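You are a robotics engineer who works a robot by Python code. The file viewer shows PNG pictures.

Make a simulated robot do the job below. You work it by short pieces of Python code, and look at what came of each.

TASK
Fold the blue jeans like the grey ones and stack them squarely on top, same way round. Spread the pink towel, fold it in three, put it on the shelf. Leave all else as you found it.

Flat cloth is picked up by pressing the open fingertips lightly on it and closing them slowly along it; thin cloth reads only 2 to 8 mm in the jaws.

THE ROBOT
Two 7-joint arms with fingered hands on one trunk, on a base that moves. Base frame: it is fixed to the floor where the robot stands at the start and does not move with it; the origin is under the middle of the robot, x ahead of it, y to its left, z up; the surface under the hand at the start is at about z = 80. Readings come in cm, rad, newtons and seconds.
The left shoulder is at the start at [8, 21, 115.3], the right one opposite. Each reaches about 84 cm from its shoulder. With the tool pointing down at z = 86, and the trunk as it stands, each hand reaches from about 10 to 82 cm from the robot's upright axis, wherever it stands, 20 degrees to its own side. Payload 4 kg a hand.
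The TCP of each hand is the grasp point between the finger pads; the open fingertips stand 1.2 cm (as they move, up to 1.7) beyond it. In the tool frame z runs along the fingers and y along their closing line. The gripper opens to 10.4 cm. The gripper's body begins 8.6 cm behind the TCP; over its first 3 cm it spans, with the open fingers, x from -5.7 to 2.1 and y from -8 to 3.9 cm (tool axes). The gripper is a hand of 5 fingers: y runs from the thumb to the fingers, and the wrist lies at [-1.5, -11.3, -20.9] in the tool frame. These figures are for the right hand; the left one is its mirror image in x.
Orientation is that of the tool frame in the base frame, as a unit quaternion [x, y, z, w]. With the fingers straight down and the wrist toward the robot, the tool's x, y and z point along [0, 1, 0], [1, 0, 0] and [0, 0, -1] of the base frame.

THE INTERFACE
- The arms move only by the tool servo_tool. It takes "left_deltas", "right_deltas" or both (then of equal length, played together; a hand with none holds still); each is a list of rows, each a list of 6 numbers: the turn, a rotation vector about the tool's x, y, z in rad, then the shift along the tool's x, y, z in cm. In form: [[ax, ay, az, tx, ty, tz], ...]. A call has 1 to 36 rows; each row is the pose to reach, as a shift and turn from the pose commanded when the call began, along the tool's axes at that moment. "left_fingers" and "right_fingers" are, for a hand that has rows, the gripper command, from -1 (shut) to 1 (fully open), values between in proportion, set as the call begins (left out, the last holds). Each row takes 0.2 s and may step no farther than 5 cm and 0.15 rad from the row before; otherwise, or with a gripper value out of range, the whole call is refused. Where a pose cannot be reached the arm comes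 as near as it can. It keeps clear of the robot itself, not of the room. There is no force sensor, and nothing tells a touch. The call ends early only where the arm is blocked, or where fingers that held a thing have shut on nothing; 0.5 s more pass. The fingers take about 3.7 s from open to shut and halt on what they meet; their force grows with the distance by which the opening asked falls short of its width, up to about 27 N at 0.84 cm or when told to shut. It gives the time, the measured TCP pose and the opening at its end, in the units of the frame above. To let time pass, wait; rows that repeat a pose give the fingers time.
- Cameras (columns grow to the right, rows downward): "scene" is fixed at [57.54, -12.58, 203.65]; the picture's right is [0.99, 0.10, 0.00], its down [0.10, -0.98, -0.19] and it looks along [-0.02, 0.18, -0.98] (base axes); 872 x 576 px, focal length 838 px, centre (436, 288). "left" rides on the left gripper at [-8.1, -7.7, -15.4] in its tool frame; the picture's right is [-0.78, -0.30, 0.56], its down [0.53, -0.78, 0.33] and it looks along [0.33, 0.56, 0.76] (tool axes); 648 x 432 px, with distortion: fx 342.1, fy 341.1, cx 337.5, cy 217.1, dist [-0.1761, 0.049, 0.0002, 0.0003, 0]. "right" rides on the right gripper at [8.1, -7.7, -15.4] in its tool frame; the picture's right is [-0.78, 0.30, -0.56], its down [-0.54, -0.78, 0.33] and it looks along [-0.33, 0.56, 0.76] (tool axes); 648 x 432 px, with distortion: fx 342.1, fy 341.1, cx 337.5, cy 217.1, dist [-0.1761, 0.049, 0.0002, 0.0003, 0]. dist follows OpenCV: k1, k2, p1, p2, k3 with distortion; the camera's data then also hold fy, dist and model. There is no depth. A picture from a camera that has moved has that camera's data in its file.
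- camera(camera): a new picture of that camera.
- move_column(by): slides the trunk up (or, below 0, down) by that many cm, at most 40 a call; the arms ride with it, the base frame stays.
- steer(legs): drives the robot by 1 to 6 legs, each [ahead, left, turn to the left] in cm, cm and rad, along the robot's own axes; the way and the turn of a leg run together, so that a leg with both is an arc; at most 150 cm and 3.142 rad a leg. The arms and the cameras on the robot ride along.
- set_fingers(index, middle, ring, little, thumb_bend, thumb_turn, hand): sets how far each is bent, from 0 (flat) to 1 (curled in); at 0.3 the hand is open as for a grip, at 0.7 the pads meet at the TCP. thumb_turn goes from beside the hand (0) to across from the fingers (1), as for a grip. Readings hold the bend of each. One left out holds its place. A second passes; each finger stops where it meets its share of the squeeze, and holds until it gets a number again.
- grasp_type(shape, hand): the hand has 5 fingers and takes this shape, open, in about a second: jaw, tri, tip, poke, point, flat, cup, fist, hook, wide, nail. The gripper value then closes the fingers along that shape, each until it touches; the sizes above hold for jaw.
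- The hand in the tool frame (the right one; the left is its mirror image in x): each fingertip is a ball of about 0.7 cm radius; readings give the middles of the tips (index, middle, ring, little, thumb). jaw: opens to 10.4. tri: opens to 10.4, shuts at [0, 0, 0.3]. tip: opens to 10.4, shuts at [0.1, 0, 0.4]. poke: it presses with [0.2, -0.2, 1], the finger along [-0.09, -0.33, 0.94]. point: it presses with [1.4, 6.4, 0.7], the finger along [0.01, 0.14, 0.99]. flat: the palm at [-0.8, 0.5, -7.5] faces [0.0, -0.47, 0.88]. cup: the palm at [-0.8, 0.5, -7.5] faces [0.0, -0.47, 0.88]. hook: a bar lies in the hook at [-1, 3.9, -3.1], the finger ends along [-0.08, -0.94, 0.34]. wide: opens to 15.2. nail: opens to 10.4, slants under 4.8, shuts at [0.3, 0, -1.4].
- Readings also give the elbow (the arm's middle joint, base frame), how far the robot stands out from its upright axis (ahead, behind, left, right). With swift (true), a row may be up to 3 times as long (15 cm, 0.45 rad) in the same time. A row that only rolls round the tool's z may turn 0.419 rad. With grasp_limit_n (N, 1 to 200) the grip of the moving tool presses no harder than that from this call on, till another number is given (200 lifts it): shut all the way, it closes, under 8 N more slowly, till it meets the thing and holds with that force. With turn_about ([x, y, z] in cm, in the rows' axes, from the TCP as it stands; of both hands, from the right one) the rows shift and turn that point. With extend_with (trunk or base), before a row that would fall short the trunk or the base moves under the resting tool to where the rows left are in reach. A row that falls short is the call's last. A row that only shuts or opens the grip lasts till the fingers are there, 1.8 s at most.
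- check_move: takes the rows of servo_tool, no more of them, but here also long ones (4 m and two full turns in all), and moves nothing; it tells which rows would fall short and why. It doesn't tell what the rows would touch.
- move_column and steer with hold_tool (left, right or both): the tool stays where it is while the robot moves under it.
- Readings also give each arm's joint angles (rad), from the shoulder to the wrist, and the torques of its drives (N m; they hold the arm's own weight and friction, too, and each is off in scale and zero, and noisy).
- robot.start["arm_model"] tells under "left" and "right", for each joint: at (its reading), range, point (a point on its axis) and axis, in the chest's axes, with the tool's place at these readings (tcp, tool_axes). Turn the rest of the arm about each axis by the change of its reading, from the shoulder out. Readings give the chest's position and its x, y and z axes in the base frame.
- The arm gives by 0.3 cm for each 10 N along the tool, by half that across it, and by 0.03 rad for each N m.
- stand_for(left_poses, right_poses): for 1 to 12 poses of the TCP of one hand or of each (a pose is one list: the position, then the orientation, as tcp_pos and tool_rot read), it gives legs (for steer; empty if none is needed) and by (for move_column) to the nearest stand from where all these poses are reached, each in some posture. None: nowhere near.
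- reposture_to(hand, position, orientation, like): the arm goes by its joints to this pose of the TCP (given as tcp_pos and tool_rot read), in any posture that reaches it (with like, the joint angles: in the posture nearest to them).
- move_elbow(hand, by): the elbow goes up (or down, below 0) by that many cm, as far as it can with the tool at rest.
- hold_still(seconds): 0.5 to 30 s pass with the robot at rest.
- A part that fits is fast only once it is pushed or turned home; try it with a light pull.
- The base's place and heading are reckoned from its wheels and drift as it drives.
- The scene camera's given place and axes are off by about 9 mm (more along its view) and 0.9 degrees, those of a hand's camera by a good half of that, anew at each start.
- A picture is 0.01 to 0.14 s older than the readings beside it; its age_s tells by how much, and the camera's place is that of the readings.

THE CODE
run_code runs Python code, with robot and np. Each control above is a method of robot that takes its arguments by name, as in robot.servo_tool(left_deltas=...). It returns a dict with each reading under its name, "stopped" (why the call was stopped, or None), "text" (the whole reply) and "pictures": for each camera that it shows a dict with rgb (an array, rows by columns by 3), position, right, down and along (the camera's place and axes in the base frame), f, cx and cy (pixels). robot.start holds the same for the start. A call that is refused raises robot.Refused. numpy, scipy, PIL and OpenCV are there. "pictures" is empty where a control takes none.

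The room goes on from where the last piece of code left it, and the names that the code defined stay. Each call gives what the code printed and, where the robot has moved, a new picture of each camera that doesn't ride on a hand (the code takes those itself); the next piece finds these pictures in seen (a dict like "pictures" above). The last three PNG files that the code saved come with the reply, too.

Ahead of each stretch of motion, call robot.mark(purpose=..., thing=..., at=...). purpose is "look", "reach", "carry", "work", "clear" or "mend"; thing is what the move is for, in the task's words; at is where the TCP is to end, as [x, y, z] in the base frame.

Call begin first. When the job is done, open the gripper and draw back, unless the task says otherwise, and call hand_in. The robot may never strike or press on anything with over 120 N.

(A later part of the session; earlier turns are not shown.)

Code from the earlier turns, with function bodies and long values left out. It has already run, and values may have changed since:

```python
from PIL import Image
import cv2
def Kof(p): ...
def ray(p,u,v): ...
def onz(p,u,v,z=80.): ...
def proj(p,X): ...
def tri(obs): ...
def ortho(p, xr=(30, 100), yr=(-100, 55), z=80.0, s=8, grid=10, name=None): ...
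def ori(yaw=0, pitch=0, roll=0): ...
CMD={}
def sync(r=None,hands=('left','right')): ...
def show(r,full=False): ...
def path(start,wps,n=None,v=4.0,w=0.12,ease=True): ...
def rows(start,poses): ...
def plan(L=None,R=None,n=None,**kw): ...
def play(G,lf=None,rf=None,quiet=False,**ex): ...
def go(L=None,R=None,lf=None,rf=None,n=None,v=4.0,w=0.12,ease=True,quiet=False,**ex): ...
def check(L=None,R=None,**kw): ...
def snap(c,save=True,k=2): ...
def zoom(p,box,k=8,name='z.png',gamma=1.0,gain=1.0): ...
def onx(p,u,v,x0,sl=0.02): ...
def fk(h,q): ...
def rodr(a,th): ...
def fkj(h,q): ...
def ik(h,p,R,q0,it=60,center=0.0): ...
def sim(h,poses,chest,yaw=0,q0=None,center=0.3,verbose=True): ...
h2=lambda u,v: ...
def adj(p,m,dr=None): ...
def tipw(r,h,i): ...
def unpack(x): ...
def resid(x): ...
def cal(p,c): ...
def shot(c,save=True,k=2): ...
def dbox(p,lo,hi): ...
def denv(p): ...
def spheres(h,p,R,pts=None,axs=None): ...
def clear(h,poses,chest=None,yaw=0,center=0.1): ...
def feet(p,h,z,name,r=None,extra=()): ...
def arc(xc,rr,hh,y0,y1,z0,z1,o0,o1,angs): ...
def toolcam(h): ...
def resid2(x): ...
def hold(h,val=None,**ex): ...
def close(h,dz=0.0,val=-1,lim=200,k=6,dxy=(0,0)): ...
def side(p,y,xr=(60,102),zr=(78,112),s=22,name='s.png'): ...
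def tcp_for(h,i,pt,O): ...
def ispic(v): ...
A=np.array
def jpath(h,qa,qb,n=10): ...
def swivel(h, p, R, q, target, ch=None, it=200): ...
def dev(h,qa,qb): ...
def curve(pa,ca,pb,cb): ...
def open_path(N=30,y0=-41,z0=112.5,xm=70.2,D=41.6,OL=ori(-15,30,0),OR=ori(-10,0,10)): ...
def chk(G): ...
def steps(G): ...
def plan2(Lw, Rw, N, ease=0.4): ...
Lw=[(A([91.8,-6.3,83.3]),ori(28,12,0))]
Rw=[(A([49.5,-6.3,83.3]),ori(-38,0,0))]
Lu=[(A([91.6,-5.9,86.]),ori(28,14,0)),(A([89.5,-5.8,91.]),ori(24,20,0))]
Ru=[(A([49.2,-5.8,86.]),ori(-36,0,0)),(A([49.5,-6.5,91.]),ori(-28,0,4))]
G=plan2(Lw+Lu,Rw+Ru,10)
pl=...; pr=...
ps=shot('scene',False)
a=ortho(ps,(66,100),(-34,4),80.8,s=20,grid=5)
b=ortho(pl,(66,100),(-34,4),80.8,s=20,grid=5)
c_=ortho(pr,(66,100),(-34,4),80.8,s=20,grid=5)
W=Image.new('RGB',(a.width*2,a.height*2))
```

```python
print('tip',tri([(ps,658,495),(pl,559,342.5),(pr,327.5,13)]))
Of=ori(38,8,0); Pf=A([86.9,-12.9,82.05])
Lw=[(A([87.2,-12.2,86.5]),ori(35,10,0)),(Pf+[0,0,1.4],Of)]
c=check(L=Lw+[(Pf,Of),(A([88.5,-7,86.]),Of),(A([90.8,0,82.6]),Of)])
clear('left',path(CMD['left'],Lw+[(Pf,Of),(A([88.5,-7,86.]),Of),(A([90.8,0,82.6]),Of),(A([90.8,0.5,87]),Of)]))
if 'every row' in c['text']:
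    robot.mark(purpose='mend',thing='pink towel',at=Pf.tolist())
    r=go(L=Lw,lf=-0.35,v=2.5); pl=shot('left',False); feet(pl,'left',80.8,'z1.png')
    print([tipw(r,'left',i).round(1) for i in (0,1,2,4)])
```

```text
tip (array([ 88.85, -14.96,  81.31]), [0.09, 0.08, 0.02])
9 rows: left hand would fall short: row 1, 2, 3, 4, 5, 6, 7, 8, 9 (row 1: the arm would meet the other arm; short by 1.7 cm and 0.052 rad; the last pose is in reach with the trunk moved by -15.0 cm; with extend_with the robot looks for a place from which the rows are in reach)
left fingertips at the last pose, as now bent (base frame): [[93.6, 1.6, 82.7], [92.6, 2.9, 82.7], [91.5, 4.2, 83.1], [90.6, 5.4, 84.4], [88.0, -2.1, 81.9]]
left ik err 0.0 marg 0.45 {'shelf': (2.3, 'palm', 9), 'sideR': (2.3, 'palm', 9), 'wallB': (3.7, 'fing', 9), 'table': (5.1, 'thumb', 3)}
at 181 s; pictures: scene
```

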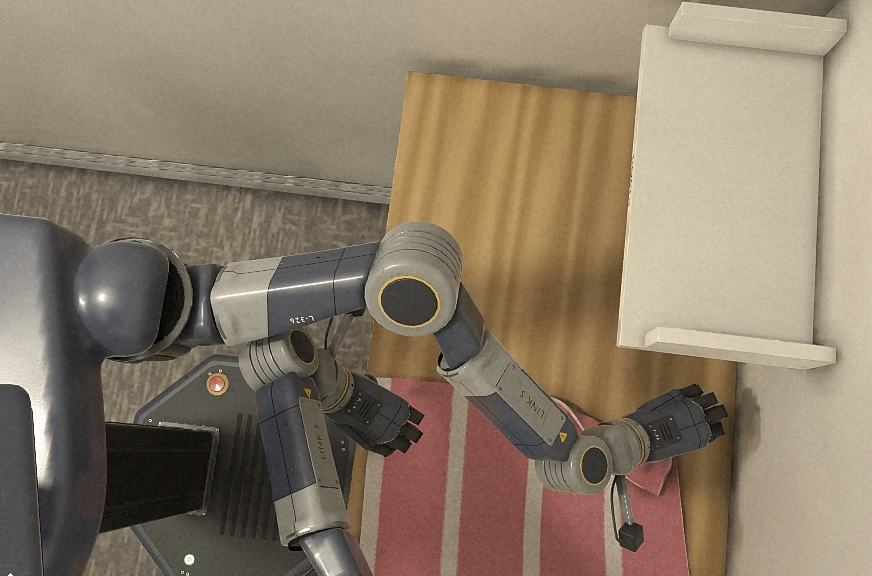

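```python
Rh=(A([49.5,-28,90.]),ori(0,0,0))
Gr=path(CMD['right'],[Rh],n=9)
Gl=[CMD['left']]*3+path(CMD['left'],Lw,n=6)
G={'left':Gl,'right':Gr}; steps(G)
Gx={'left':Gl+path(Gl[-1],[(Pf,Of),(A([88.5,-7,86.]),Of),(A([90.8,0,82.6]),Of)]),'right':Gr}; Gx['right']=Gr+[Gr[-1]]*(len(Gx['left'])-9)
if chk(Gx):
    robot.mark(purpose='mend',thing='pink towel',at=Pf.tolist())
    r=play(G,lf=-0.35); pl=shot('left',False); feet(pl,'left',80.8,'z1.png'); pr=shot('right',True)
    print([tipw(r,'left',i).round(1) for i in (0,1,2,4)])
```

```text
left max step 2.20 cm 0.069 rad
right max step 2.86 cm 0.066 rad
14 rows: every row is in reach
t 183.4 stopped None base [15.41, -21.16, -0.005] chest [15.82, -21.1, 115.43] out [76.0, 27.0, 28.0, 39.0]
  left [86.77, -12.99, 83.6] w 3.46 elbow [53.6, -1.8, 114.2] q [-0.108, 1.496, -2.105, 0.602, 1.134, -1.148, 1.667]
  right [49.47, -28.1, 90.01] w 5.02 elbow [49.4, -53.3, 125.3] q [0.332, 1.88, -1.974, 2.344, 0.911, -1.386, 2.166]
  err left [-0.13 -0.09  0.15] 0.004
  err right [-0.03 -0.1   0.01] 0.003
[array([ 89. , -12. ,  83.5]), array([ 88. , -10.7,  83.5]), array([86.9, -9.2, 84. ]), array([ 84.8, -14.4,  82.9])]
at 183 s; pictures: scene, z1.png, right.png
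```

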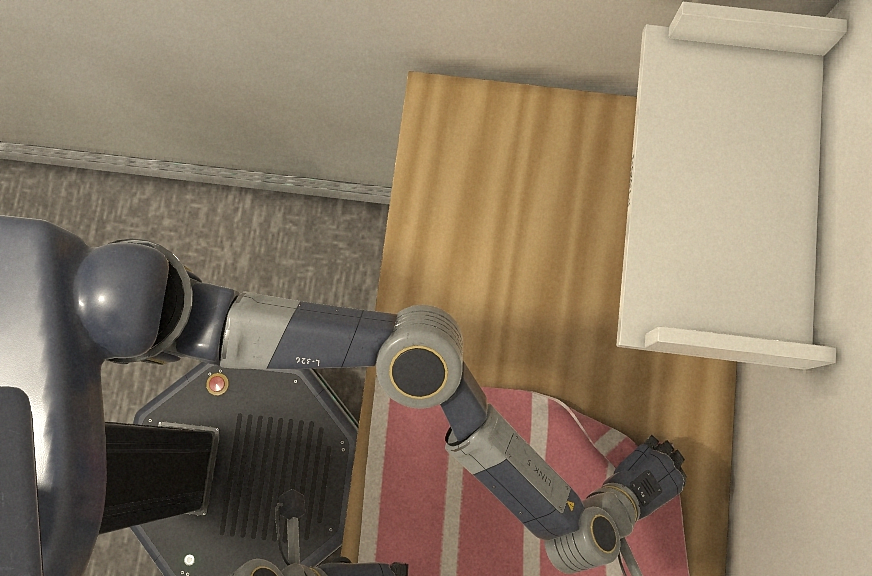

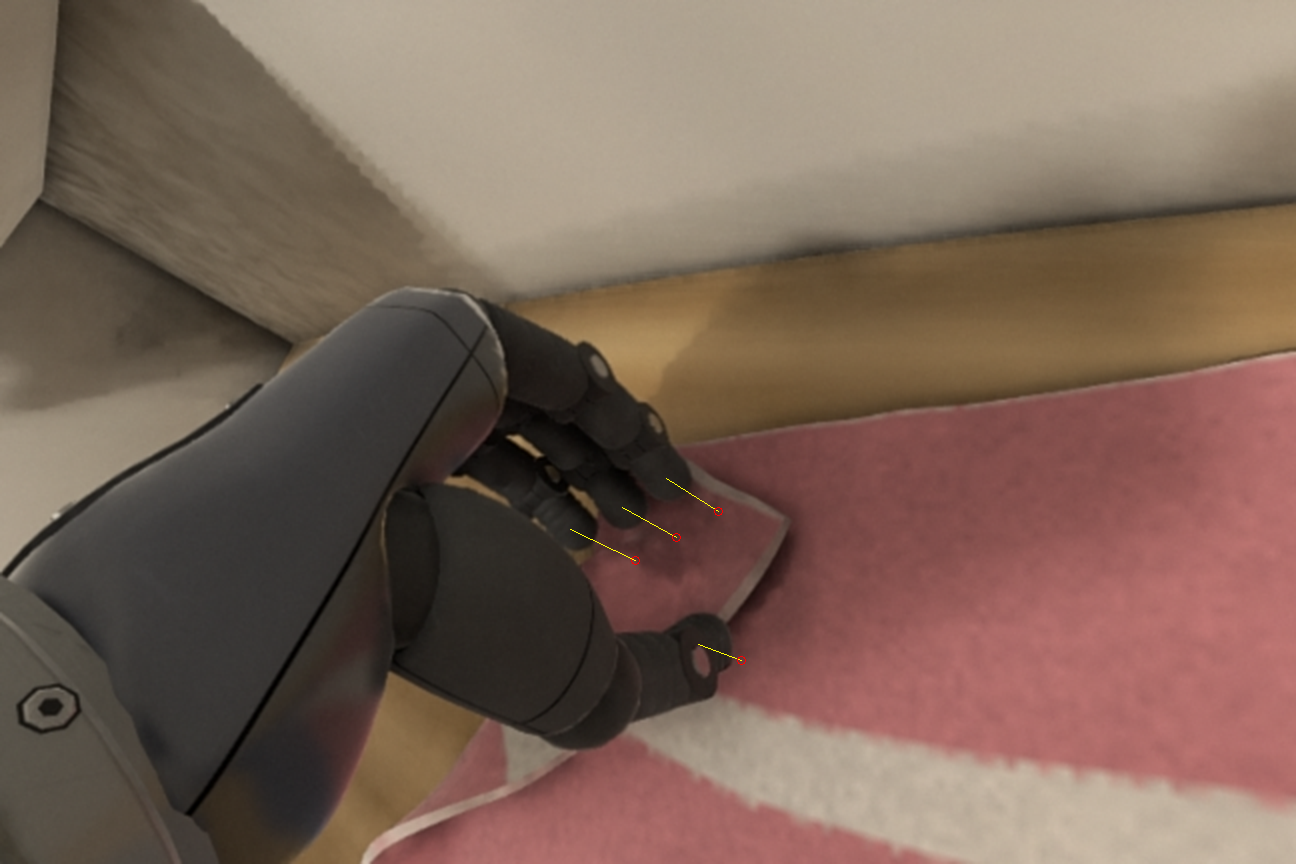

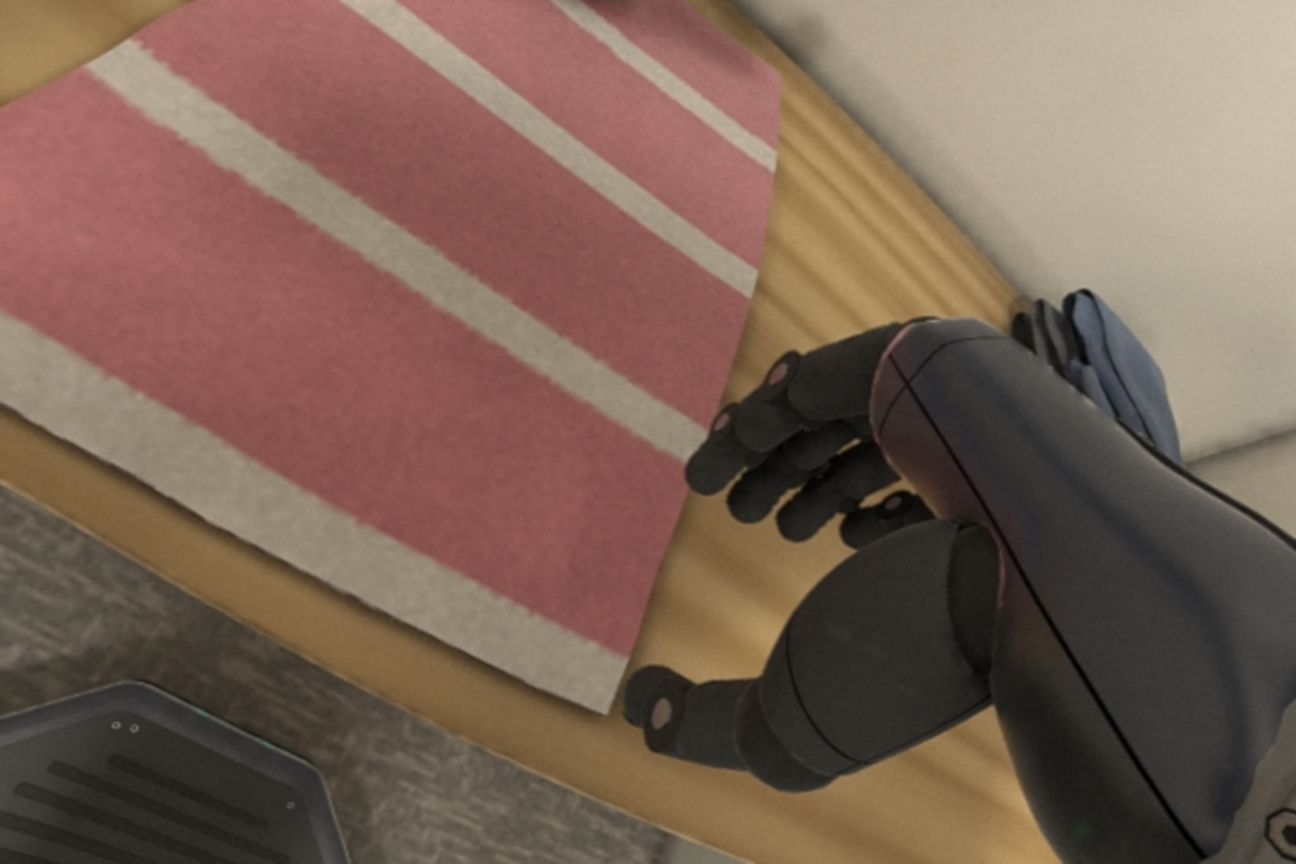

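```python
go(L=[(A([86.9,-12.95,81.8]),Of)],n=2,quiet=True)
r=close('left',dz=-0.2,k=5,dxy=(0.2,0.2))
pl=shot('left',False); zoom(pl,(250,170,470,400),k=5,name='z1.png',gamma=0.8)
```

```text
left t 187.8 w 0.0 err [-0.16 -0.07  0.26] [[-0.7, 0.4, 0.52], [1.17, -0.23, 0.25], [2.85, -0.05, -0.01], [4.31, 0.09, -1.19], [-0.11, -0.92, 0.43]]
at 188 s; pictures: scene, z1.png
```

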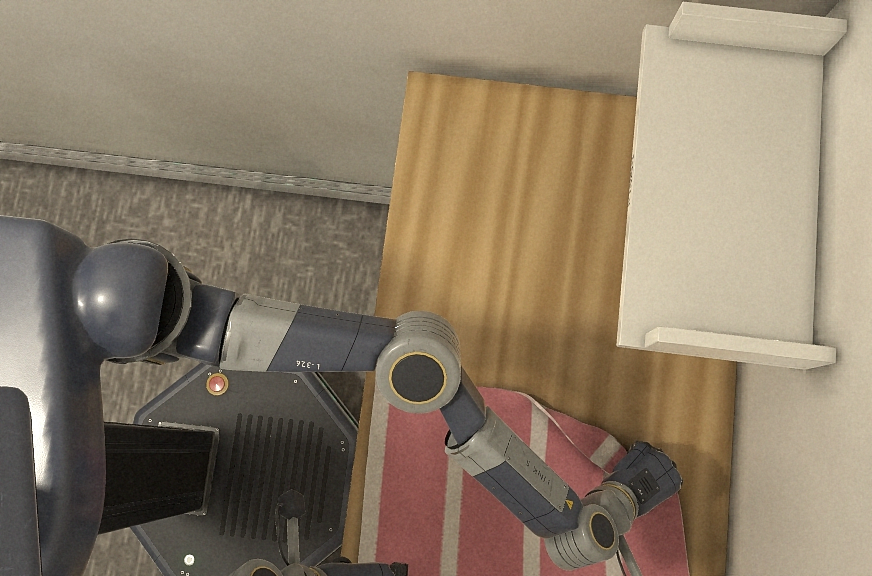

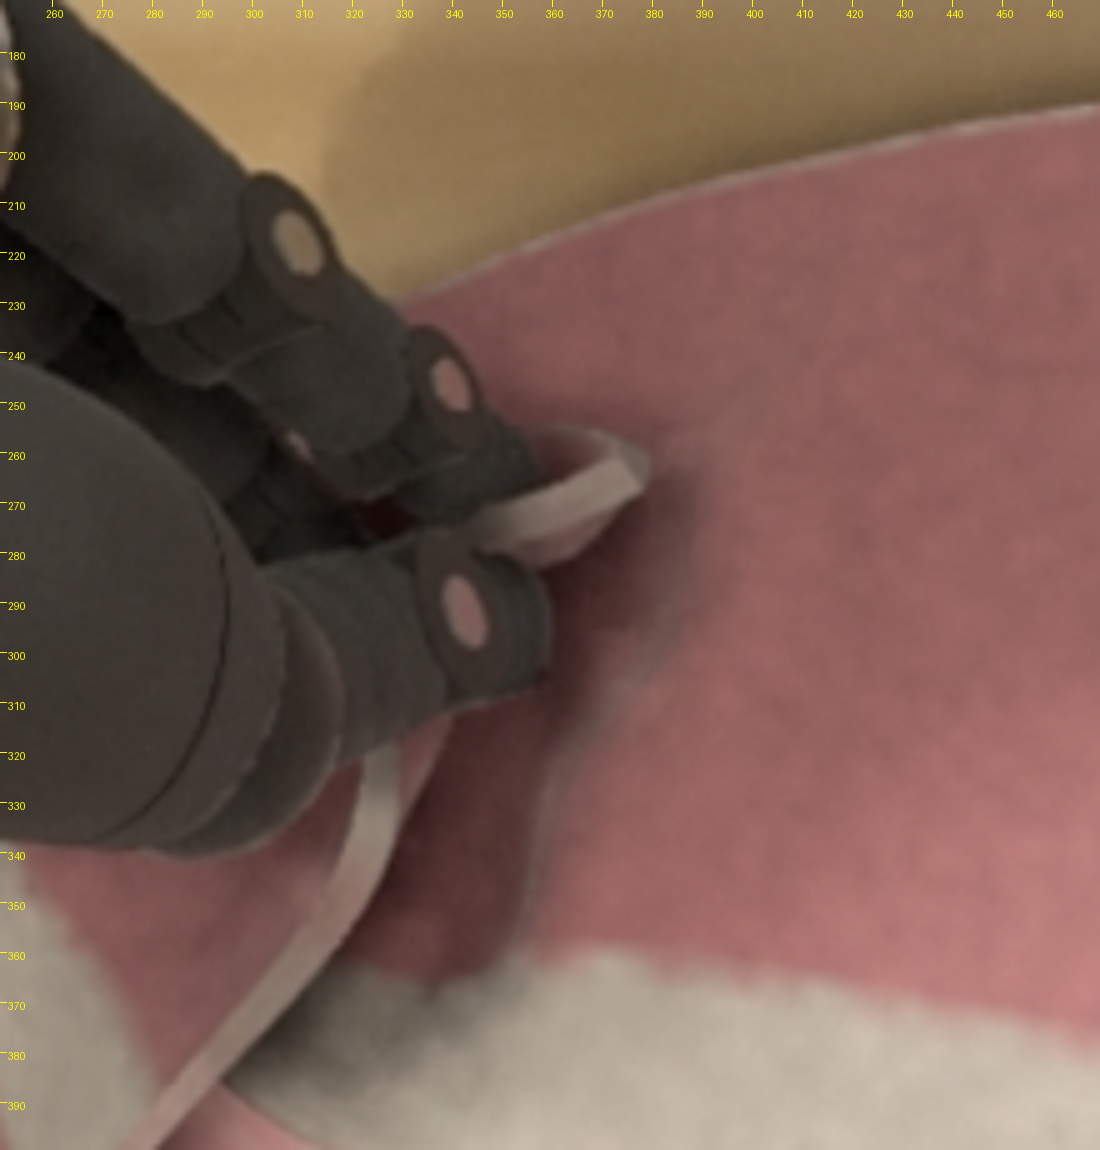

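```python
Lw=[(A([87.8,-11,84.8]),Of),(A([89.3,-6.5,86.2]),Of),(A([90.8,-0.5,83.0]),ori(42,8,0))]
c=check(L=Lw,v=2.2); clear('left',path(CMD['left'],Lw))
if 'every row' in c['text']:
    robot.mark(purpose='mend',thing='pink towel',at=[90.8,-0.5,83])
    r=go(L=Lw,v=2.2); pl=shot('left',True); ps=shot('scene',False)
    a=ortho(ps,(42,100),(-36,10),80.6,s=14,grid=10); b=ortho(pl,(42,100),(-36,10),80.6,s=14,grid=10)
    W=Image.new('RGB',(a.width*2,a.height)); W.paste(a,(0,0)); W.paste(b,(a.width,0)); W.save('o1.png')
```

```text
8 rows: every row is in reach
left fingertips at the last pose, as now bent (base frame): [[91.4, -0.7, 82.6], [89.7, 0.3, 82.8], [88.7, 1.5, 83.1], [87.7, 2.6, 84.3], [90.1, -1.2, 82.6]]
left ik err 0.0 marg 0.37 {'shelf': (3.9, 'fore', 3), 'sideR': (5.5, 'wrist', 3), 'wallB': (3.8, 'fing', 3), 'table': (5.6, 'thumb', 3)}
t 190.5 stopped None base [15.42, -21.16, -0.005] chest [15.83, -21.05, 115.32] out [78.0, 27.0, 32.0, 39.0]
  left [90.62, -0.6, 83.01] w 0.0 elbow [53.4, 3.3, 112.7] q [0.063, 1.452, -2.061, 0.473, 1.127, -1.021, 1.489]
  right [49.48, -28.06, 90.01] w 5.02 elbow [49.4, -53.3, 125.3] q [0.333, 1.885, -1.97, 2.344, 0.918, -1.386, 2.164]
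  err left [-0.18 -0.1   0.01] 0.004
at 191 s; pictures: scene, left.png, o1.png
```

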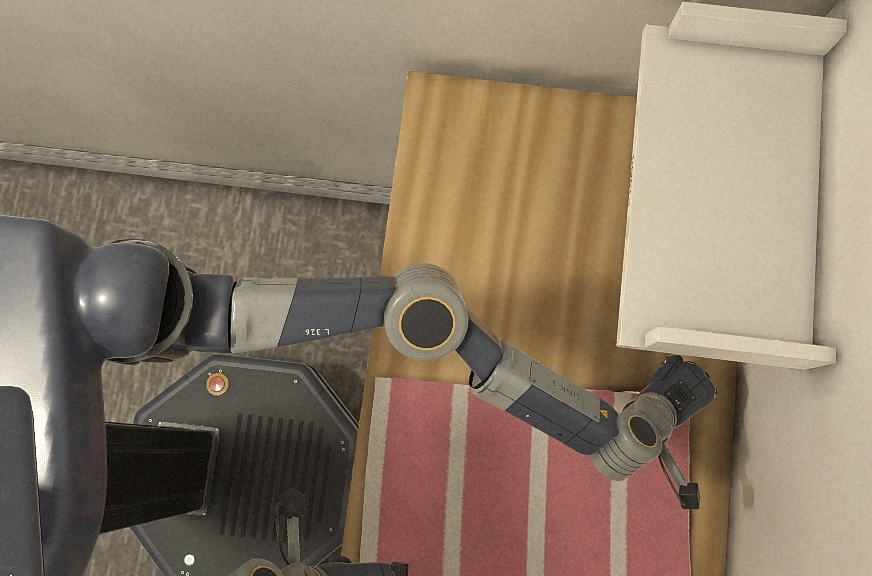

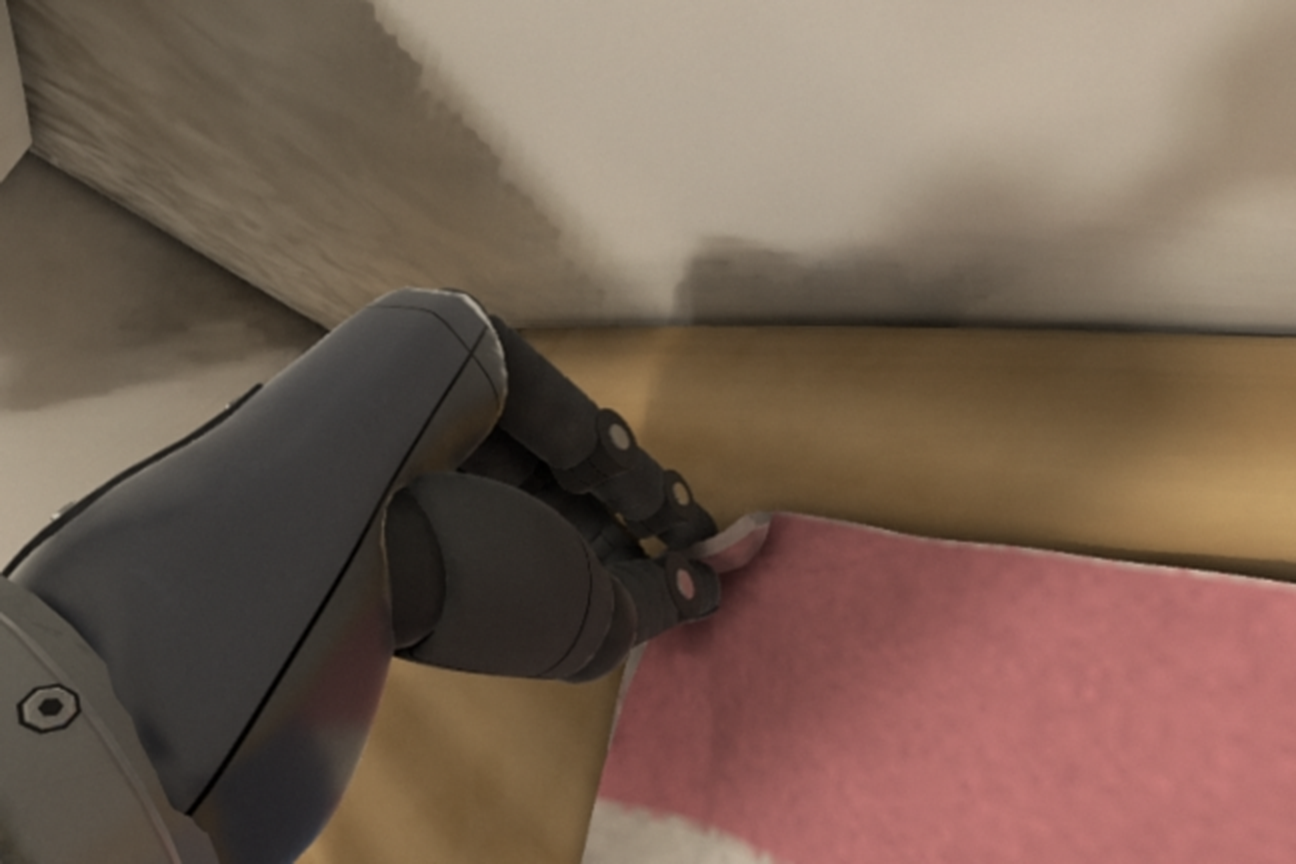

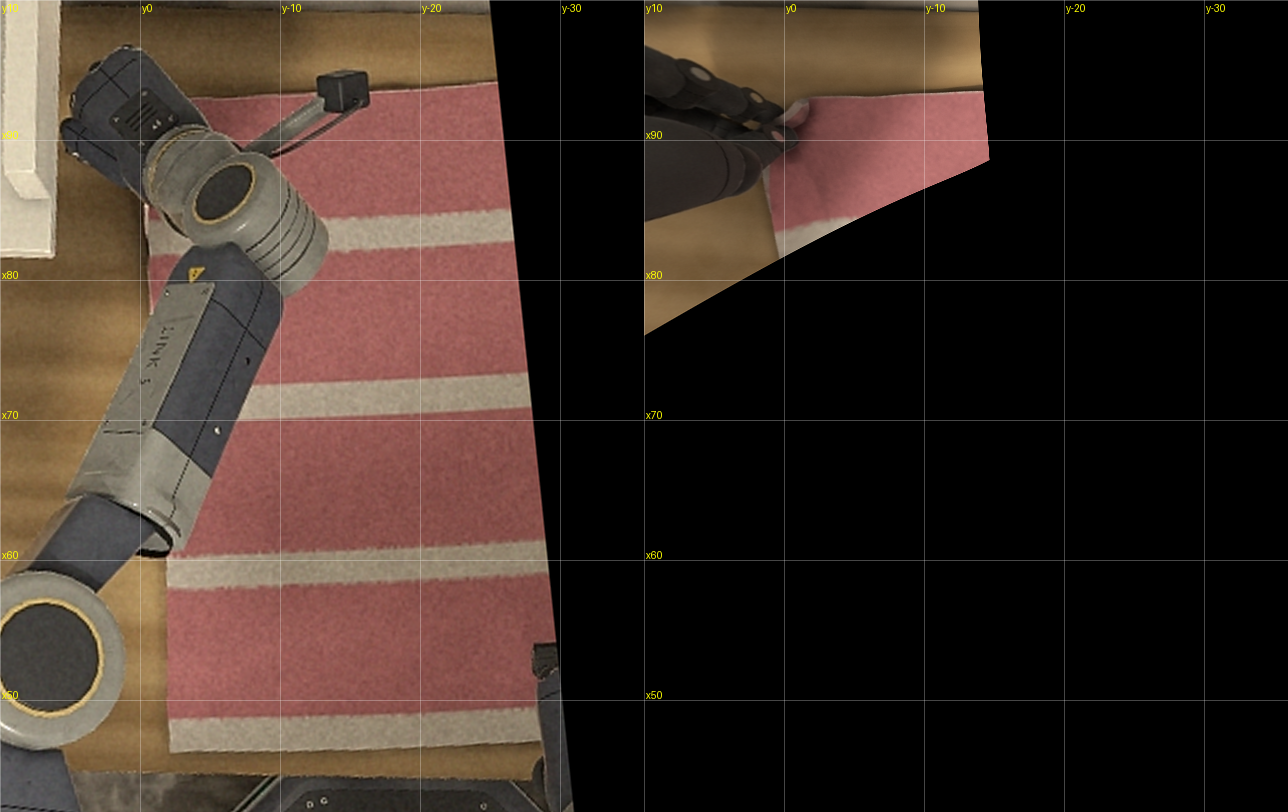

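```python
Lw=[(A([91.0,-0.2,85.8]),ori(40,10,0)),(A([84,-3.5,88.5]),ori(28,10,0)),(A([66,-6,91.]),ori(8,5,0)),(A([49.0,-6.1,88.]),ori(0,0,0))]
Gl=path(CMD['left'],Lw); clear('left',Gl)
arc=[(48.3,81.3,0),(52.5,86.5,0),(60,91.3,-5),(67,89,-12),(72.8,83,-18)]
Fl=path(Gl[-1],[(A([x,-6.1+0.04*(x-48),z]),ori(0,p,0)) for x,z,p in arc],v=4.5)
Fr=path(CMD['right'],[(A([x+.7,-28.5+0.04*(x-48),z]),ori(0,p,0)) for x,z,p in arc],n=len(Fl))
ok=chk({'left':Gl+Fl,'right':[CMD['right']]*len(Gl)+Fr}); clear('left',Gl+Fl)
if ok:
    robot.mark(purpose='clear',thing='pink towel',at=[91,-0.2,85.8])
    hold('left',-0.4)
    robot.mark(purpose='reach',thing='pink towel',at=[49,-6.1,88])
    r=play({'left':Gl},lf=0)
    pl=shot('left',True); pr=shot('right',False); ps=shot('scene',False)
    ims=[ortho(p_,(42,100),(-38,6),80.6,s=12,grid=10) for p_ in (ps,pl,pr)]
    W=Image.new('RGB',(ims[0].width*3,ims[0].height)); [W.paste(im,(i*im.width,0)) for i,im in enumerate(ims)]; W.save('o1.png')
```

```text
left ik err 0.0 marg 0.10 {'shelf': (3.3, 'palm', 1), 'sideR': (3.3, 'palm', 1), 'wallB': (3.7, 'fing', 0)}
23 rows: every row is in reach
left ik err 0.0 marg 0.10 {'shelf': (3.3, 'palm', 1), 'sideR': (3.3, 'palm', 1), 'wallB': (3.7, 'fing', 0), 'table': (4.0, 'fing', 22)}
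t 194.7 stopped None base [15.42, -21.16, -0.005] chest [15.72, -21.01, 115.39] out [41.0, 27.0, 52.0, 39.0]
  left [48.76, -6.12, 88.17] w 5.04 elbow [42.2, 23.2, 119.21] q [0.843, 1.669, -2.047, 2.484, 0.579, -1.349, 1.878]
  right [49.49, -28.02, 90.0] w 5.02 elbow [49.4, -53.3, 125.3] q [0.333, 1.881, -1.976, 2.34, 0.915, -1.382, 2.162]
  err left [-0.24 -0.02  0.17] 0.004
at 195 s; pictures: scene, left.png, o1.png
```

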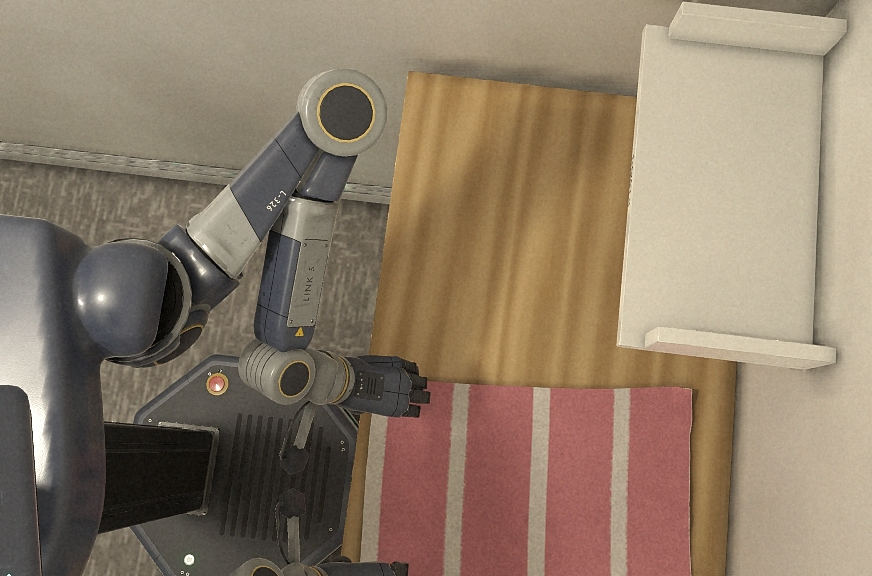

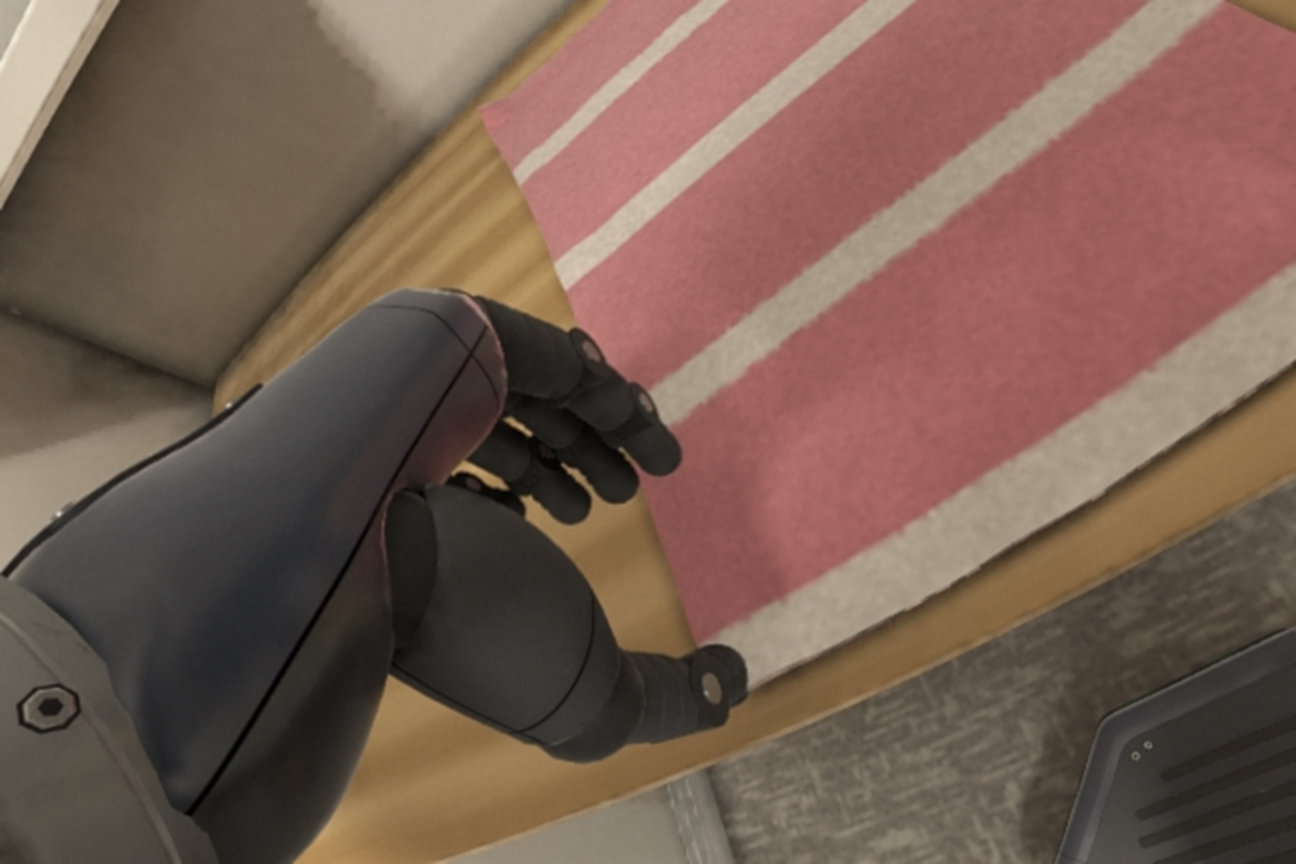

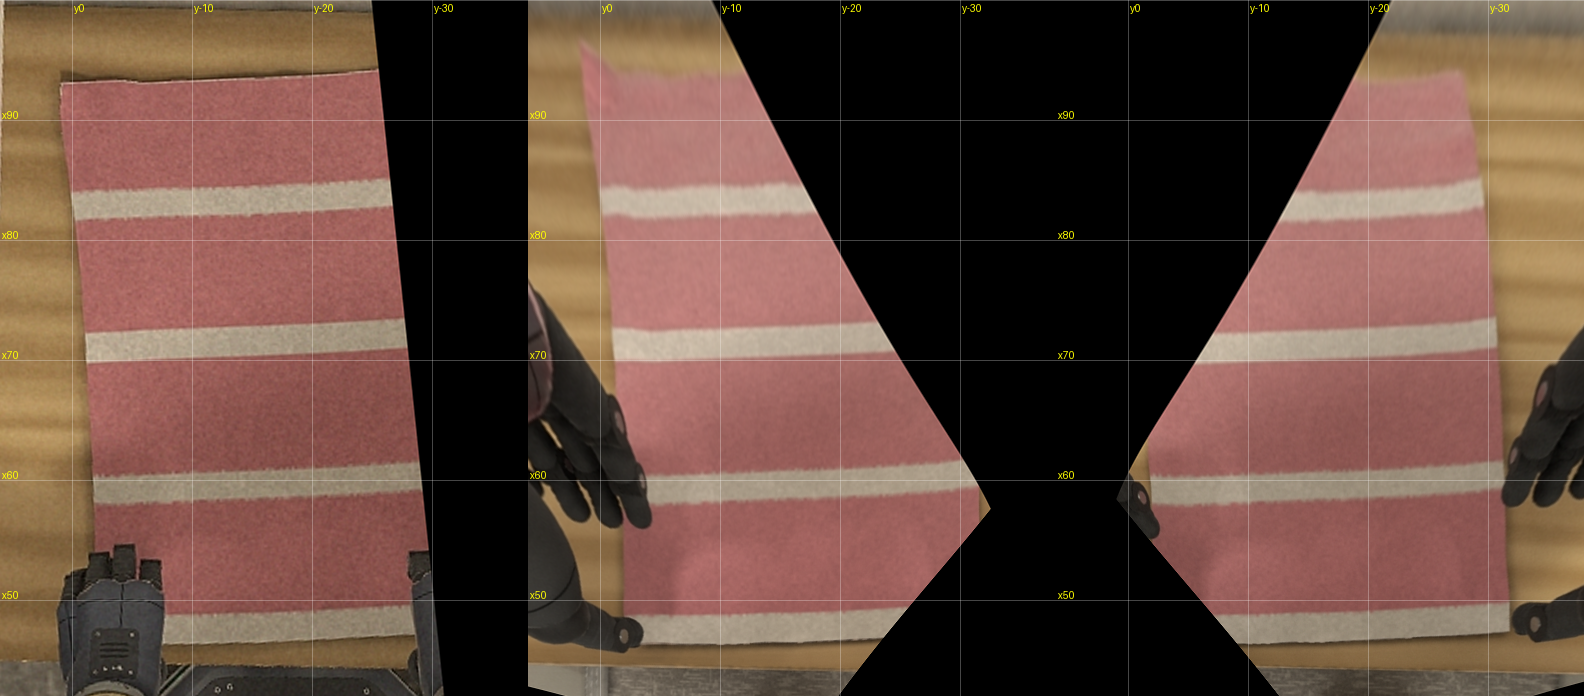

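```python
PSflat=ps
OLn=ori(0,3,0); ORn=ori(4,3,0)
Lw=[(A([48.8,-5.9,83.]),OLn),(A([48.8,-5.9,81.3]),OLn)]; Rw=[(A([49.55,-28.0,83.]),ORn),(A([49.55,-28.0,81.35]),ORn)]
G=plan(Lw,Rw,v=2.2)
if chk(G):
    robot.mark(purpose='reach',thing='pink towel',at=[48.8,-5.9,81.3])
    r=play(G)
    print([tipw(r,h,i).round(2) for h in ('left','right') for i in (0,4)])
    pl=shot('left',False); pr=shot('right',False)
    zoom(pl,(250,170,470,400),k=4,name='z1.png',gamma=0.8); zoom(pr,(230,170,450,400),k=4,name='z2.png',gamma=0.8)
```

```text
4 rows: every row is in reach
t 196.7 stopped None base [15.41, -21.16, -0.005] chest [15.7, -21.0, 115.29] out [44.0, 27.0, 51.0, 36.0]
  left [48.62, -5.86, 81.4] w 5.05 elbow [43.5, 22.4, 113.4] q [0.808, 1.457, -2.393, 2.37, 0.15, -1.367, 2.016]
  right [49.53, -28.04, 81.35] w 5.22 elbow [52.0, -50.7, 118.1] q [0.237, 1.618, -2.337, 2.239, 0.457, -1.384, 2.32]
  err left [-0.18  0.04  0.1 ] 0.005
  err right [-0.02 -0.04 -0.  ] 0.001
[array([51.95, -6.4 , 81.21]), array([45.25, -5.84, 80.9 ]), array([ 52.68, -27.27,  81.2 ]), array([ 46.15, -28.33,  80.89])]
at 197 s; pictures: scene, z1.png, z2.png
```

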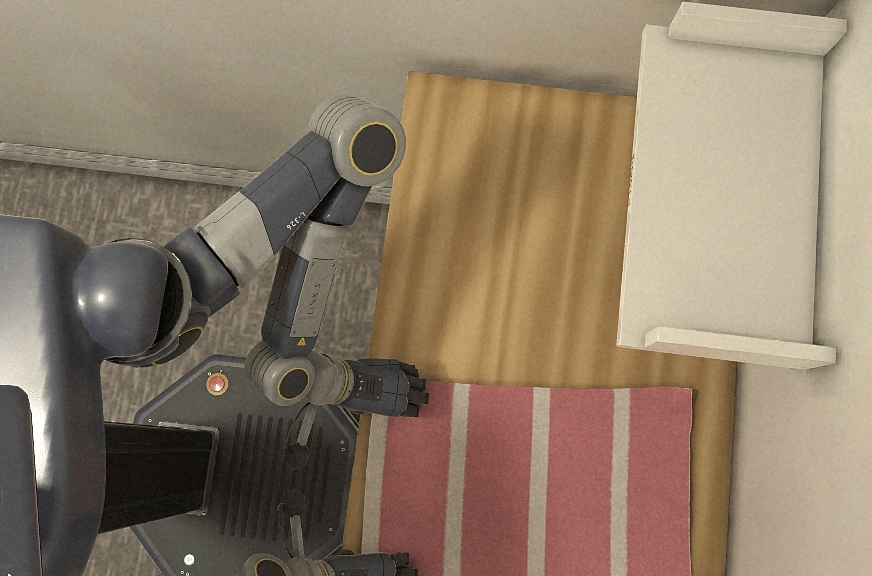

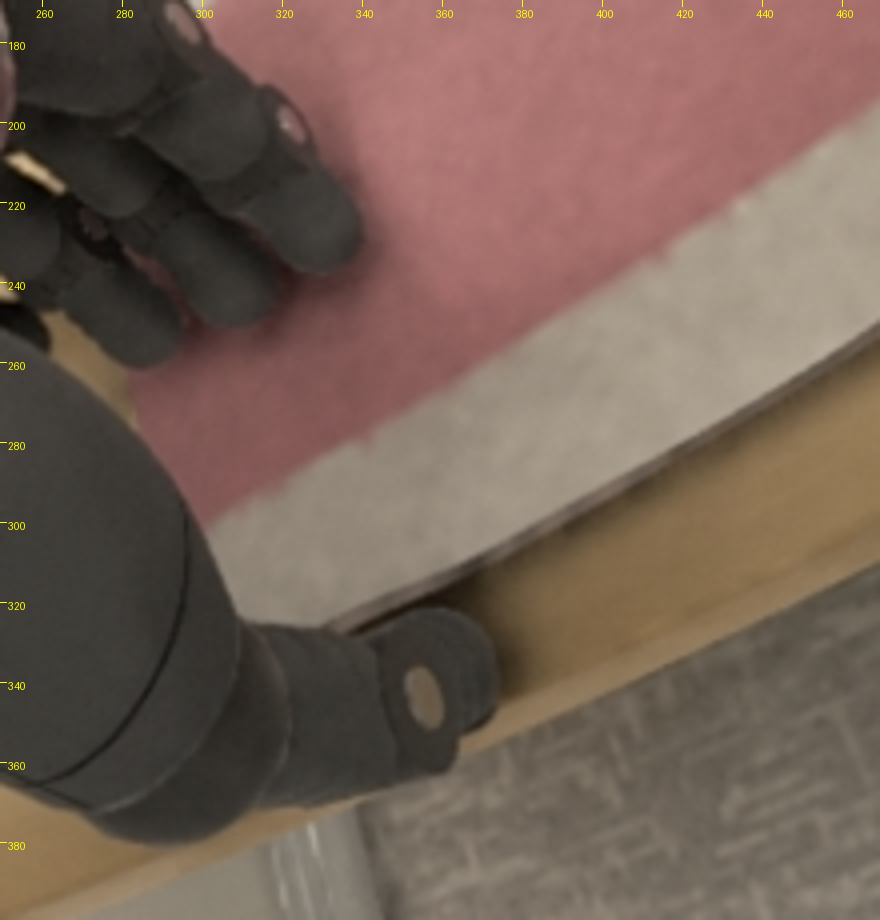

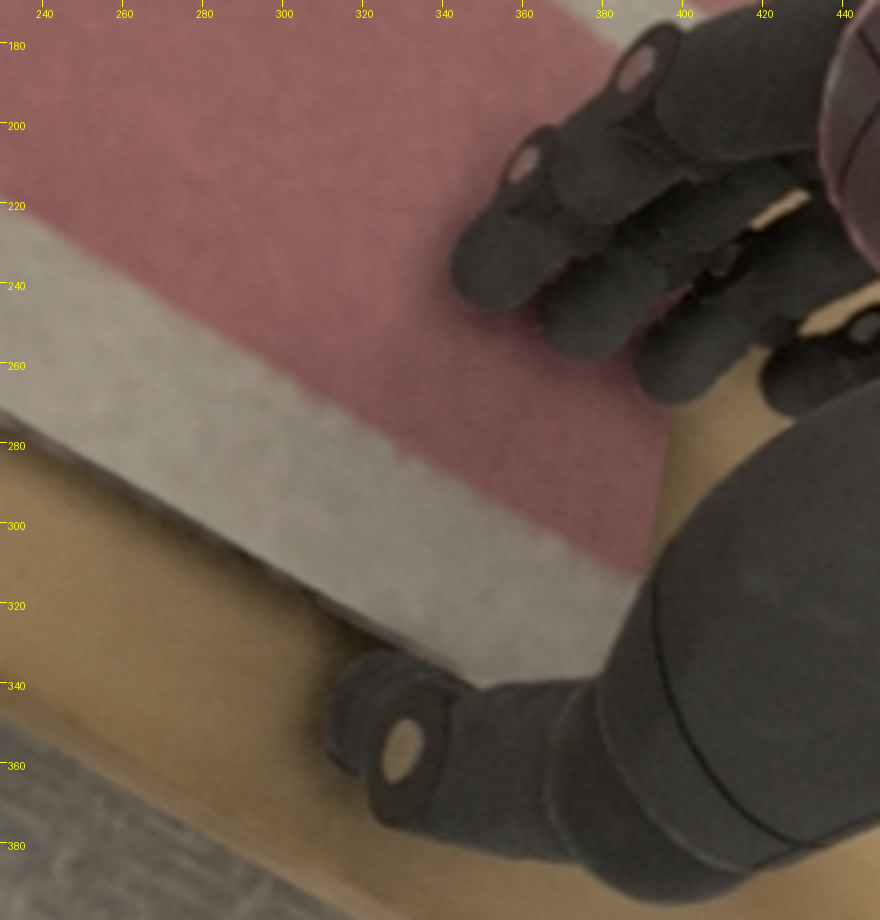

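```python
r=close(['left','right'])
pl=shot('left',False); pr=shot('right',False)
zoom(pl,(250,170,470,400),k=4,name='z1.png',gamma=0.8); zoom(pr,(230,170,450,400),k=4,name='z2.png',gamma=0.8)
```

```text
left t 199.6 w 0.0 err [-0.22 -0.07  0.25] [[-0.61, 0.83, 0.5], [1.23, 0.81, 0.48], [2.7, 0.0, 0.09], [4.32, 0.2, -1.32], [0.15, -0.94, 0.46]]
right t 199.6 w 0.0 err [-0.04 -0.03  0.06] [[0.6, 0.33, 0.34], [-1.17, 0.38, 0.29], [-2.77, 0.01, 0.12], [-4.35, 0.15, -1.26], [0.23, -1.12, 0.3]]
at 200 s; pictures: scene, z1.png, z2.png
```

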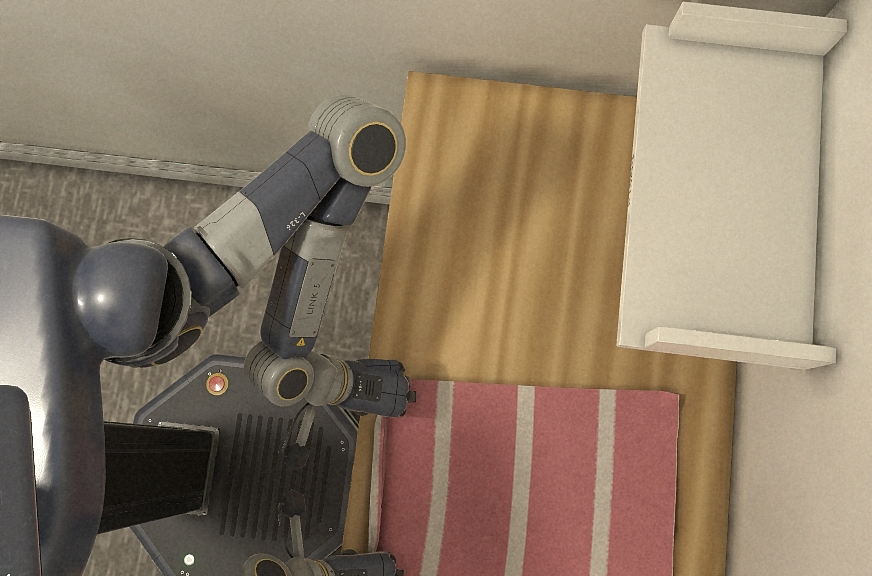

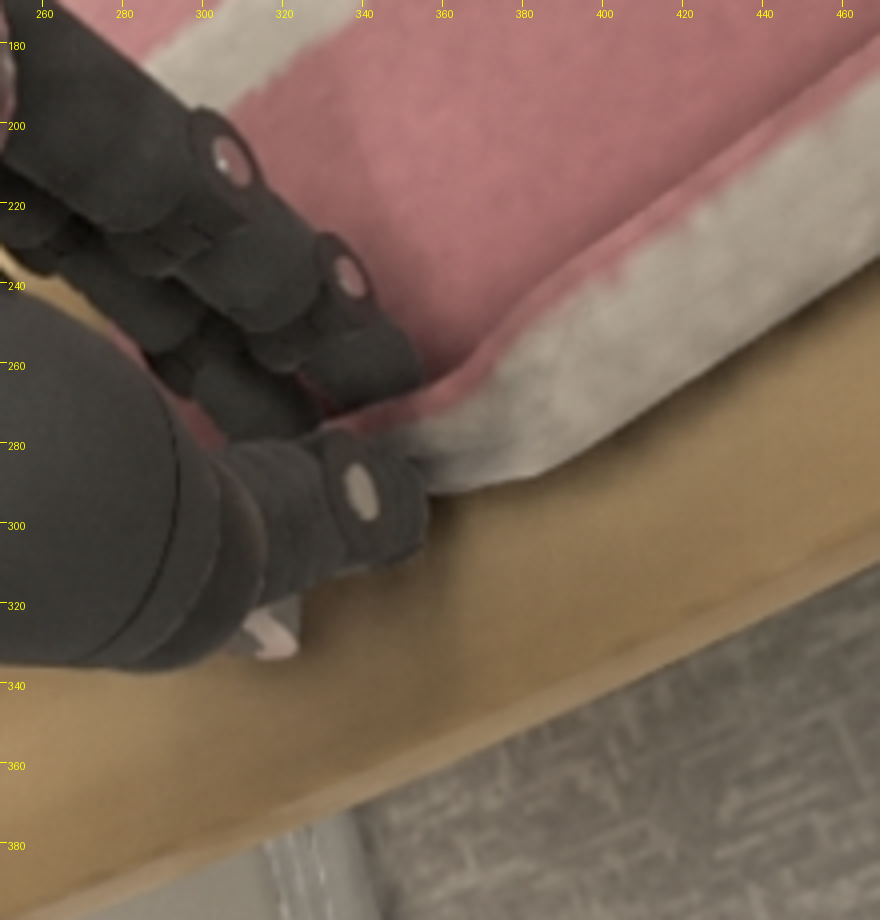

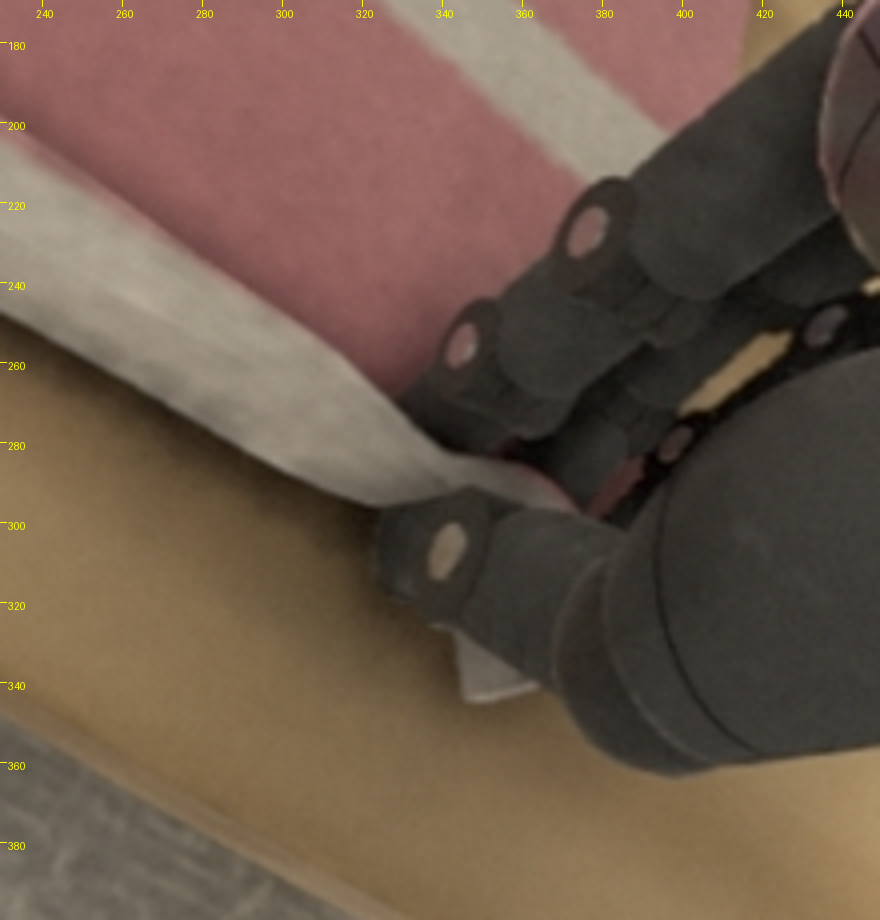

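```python
ps=shot('scene',False)
def stripes(p,y,z=80.62,xr=(44,98)):
    xs=np.arange(xr[0],xr[1],0.05); u,v=proj(p,np.c_[xs,np.full_like(xs,y),np.full_like(xs,z)])
    ok=(u>1)&(u<p['rgb'].shape[1]-2)&(v>1)&(v<p['rgb'].shape[0]-2)
    a=cv2.remap(cv2.GaussianBlur(p['rgb'],(0,0),0.7),u.astype(np.float32)[None],v.astype(np.float32)[None],cv2.INTER_LINEAR)[0].astype(float)+1
    pink=(a[:,1]/a[:,0]<0.74)&((a[:,1]-a[:,2])/a[:,0]<0.1)&ok
    e=np.flatnonzero(pink[1:]!=pink[:-1]); return [(round(float(xs[i]),1),'+' if pink[i+1] else '-') for i in e]
for y in (-6,-12,-17,-24): print(y,stripes(PSflat,y),'\n  ',stripes(ps,y))
ims=[ortho(p_,(42,100),(-38,6),80.6,s=12,grid=10) for p_ in (ps,pl,pr)]
W=Image.new('RGB',(ims[0].width*3,ims[0].height)); [W.paste(im,(i*im.width,0)) for i,im in enumerate(ims)]; W.save('o1.png')
```

```text
-6 [(53.3, '+'), (58.0, '-'), (60.5, '+'), (70.0, '-'), (72.5, '+'), (81.8, '-'), (84.2, '+'), (93.1, '-')] 
   [(51.3, '+'), (55.7, '-'), (58.1, '+'), (67.7, '-'), (70.2, '+'), (79.6, '-'), (82.1, '+'), (91.2, '-')]
-12 [(48.9, '+'), (58.3, '-'), (60.7, '+'), (70.2, '-'), (72.7, '+'), (82.0, '-'), (84.4, '+'), (93.4, '-')] 
   [(48.0, '+'), (56.1, '-'), (58.4, '+'), (67.8, '-'), (70.4, '+'), (79.7, '-'), (82.2, '+'), (91.4, '-')]
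-17 [(49.0, '+'), (58.5, '-'), (60.8, '+'), (70.4, '-'), (72.9, '+'), (82.2, '-'), (84.6, '+'), (93.5, '-')] 
   [(48.4, '+'), (56.3, '-'), (58.6, '+'), (67.9, '-'), (70.4, '+'), (79.7, '-'), (82.2, '+'), (91.4, '-')]
-24 [(49.3, '+'), (58.7, '-'), (61.2, '+'), (70.7, '-'), (73.3, '+'), (82.6, '-'), (84.9, '+'), (93.9, '-')] 
   [(49.1, '+'), (56.2, '-'), (58.5, '+'), (67.9, '-'), (70.4, '+'), (79.8, '-'), (82.3, '+'), (91.5, '-')]
at 200 s; pictures: o1.png
```

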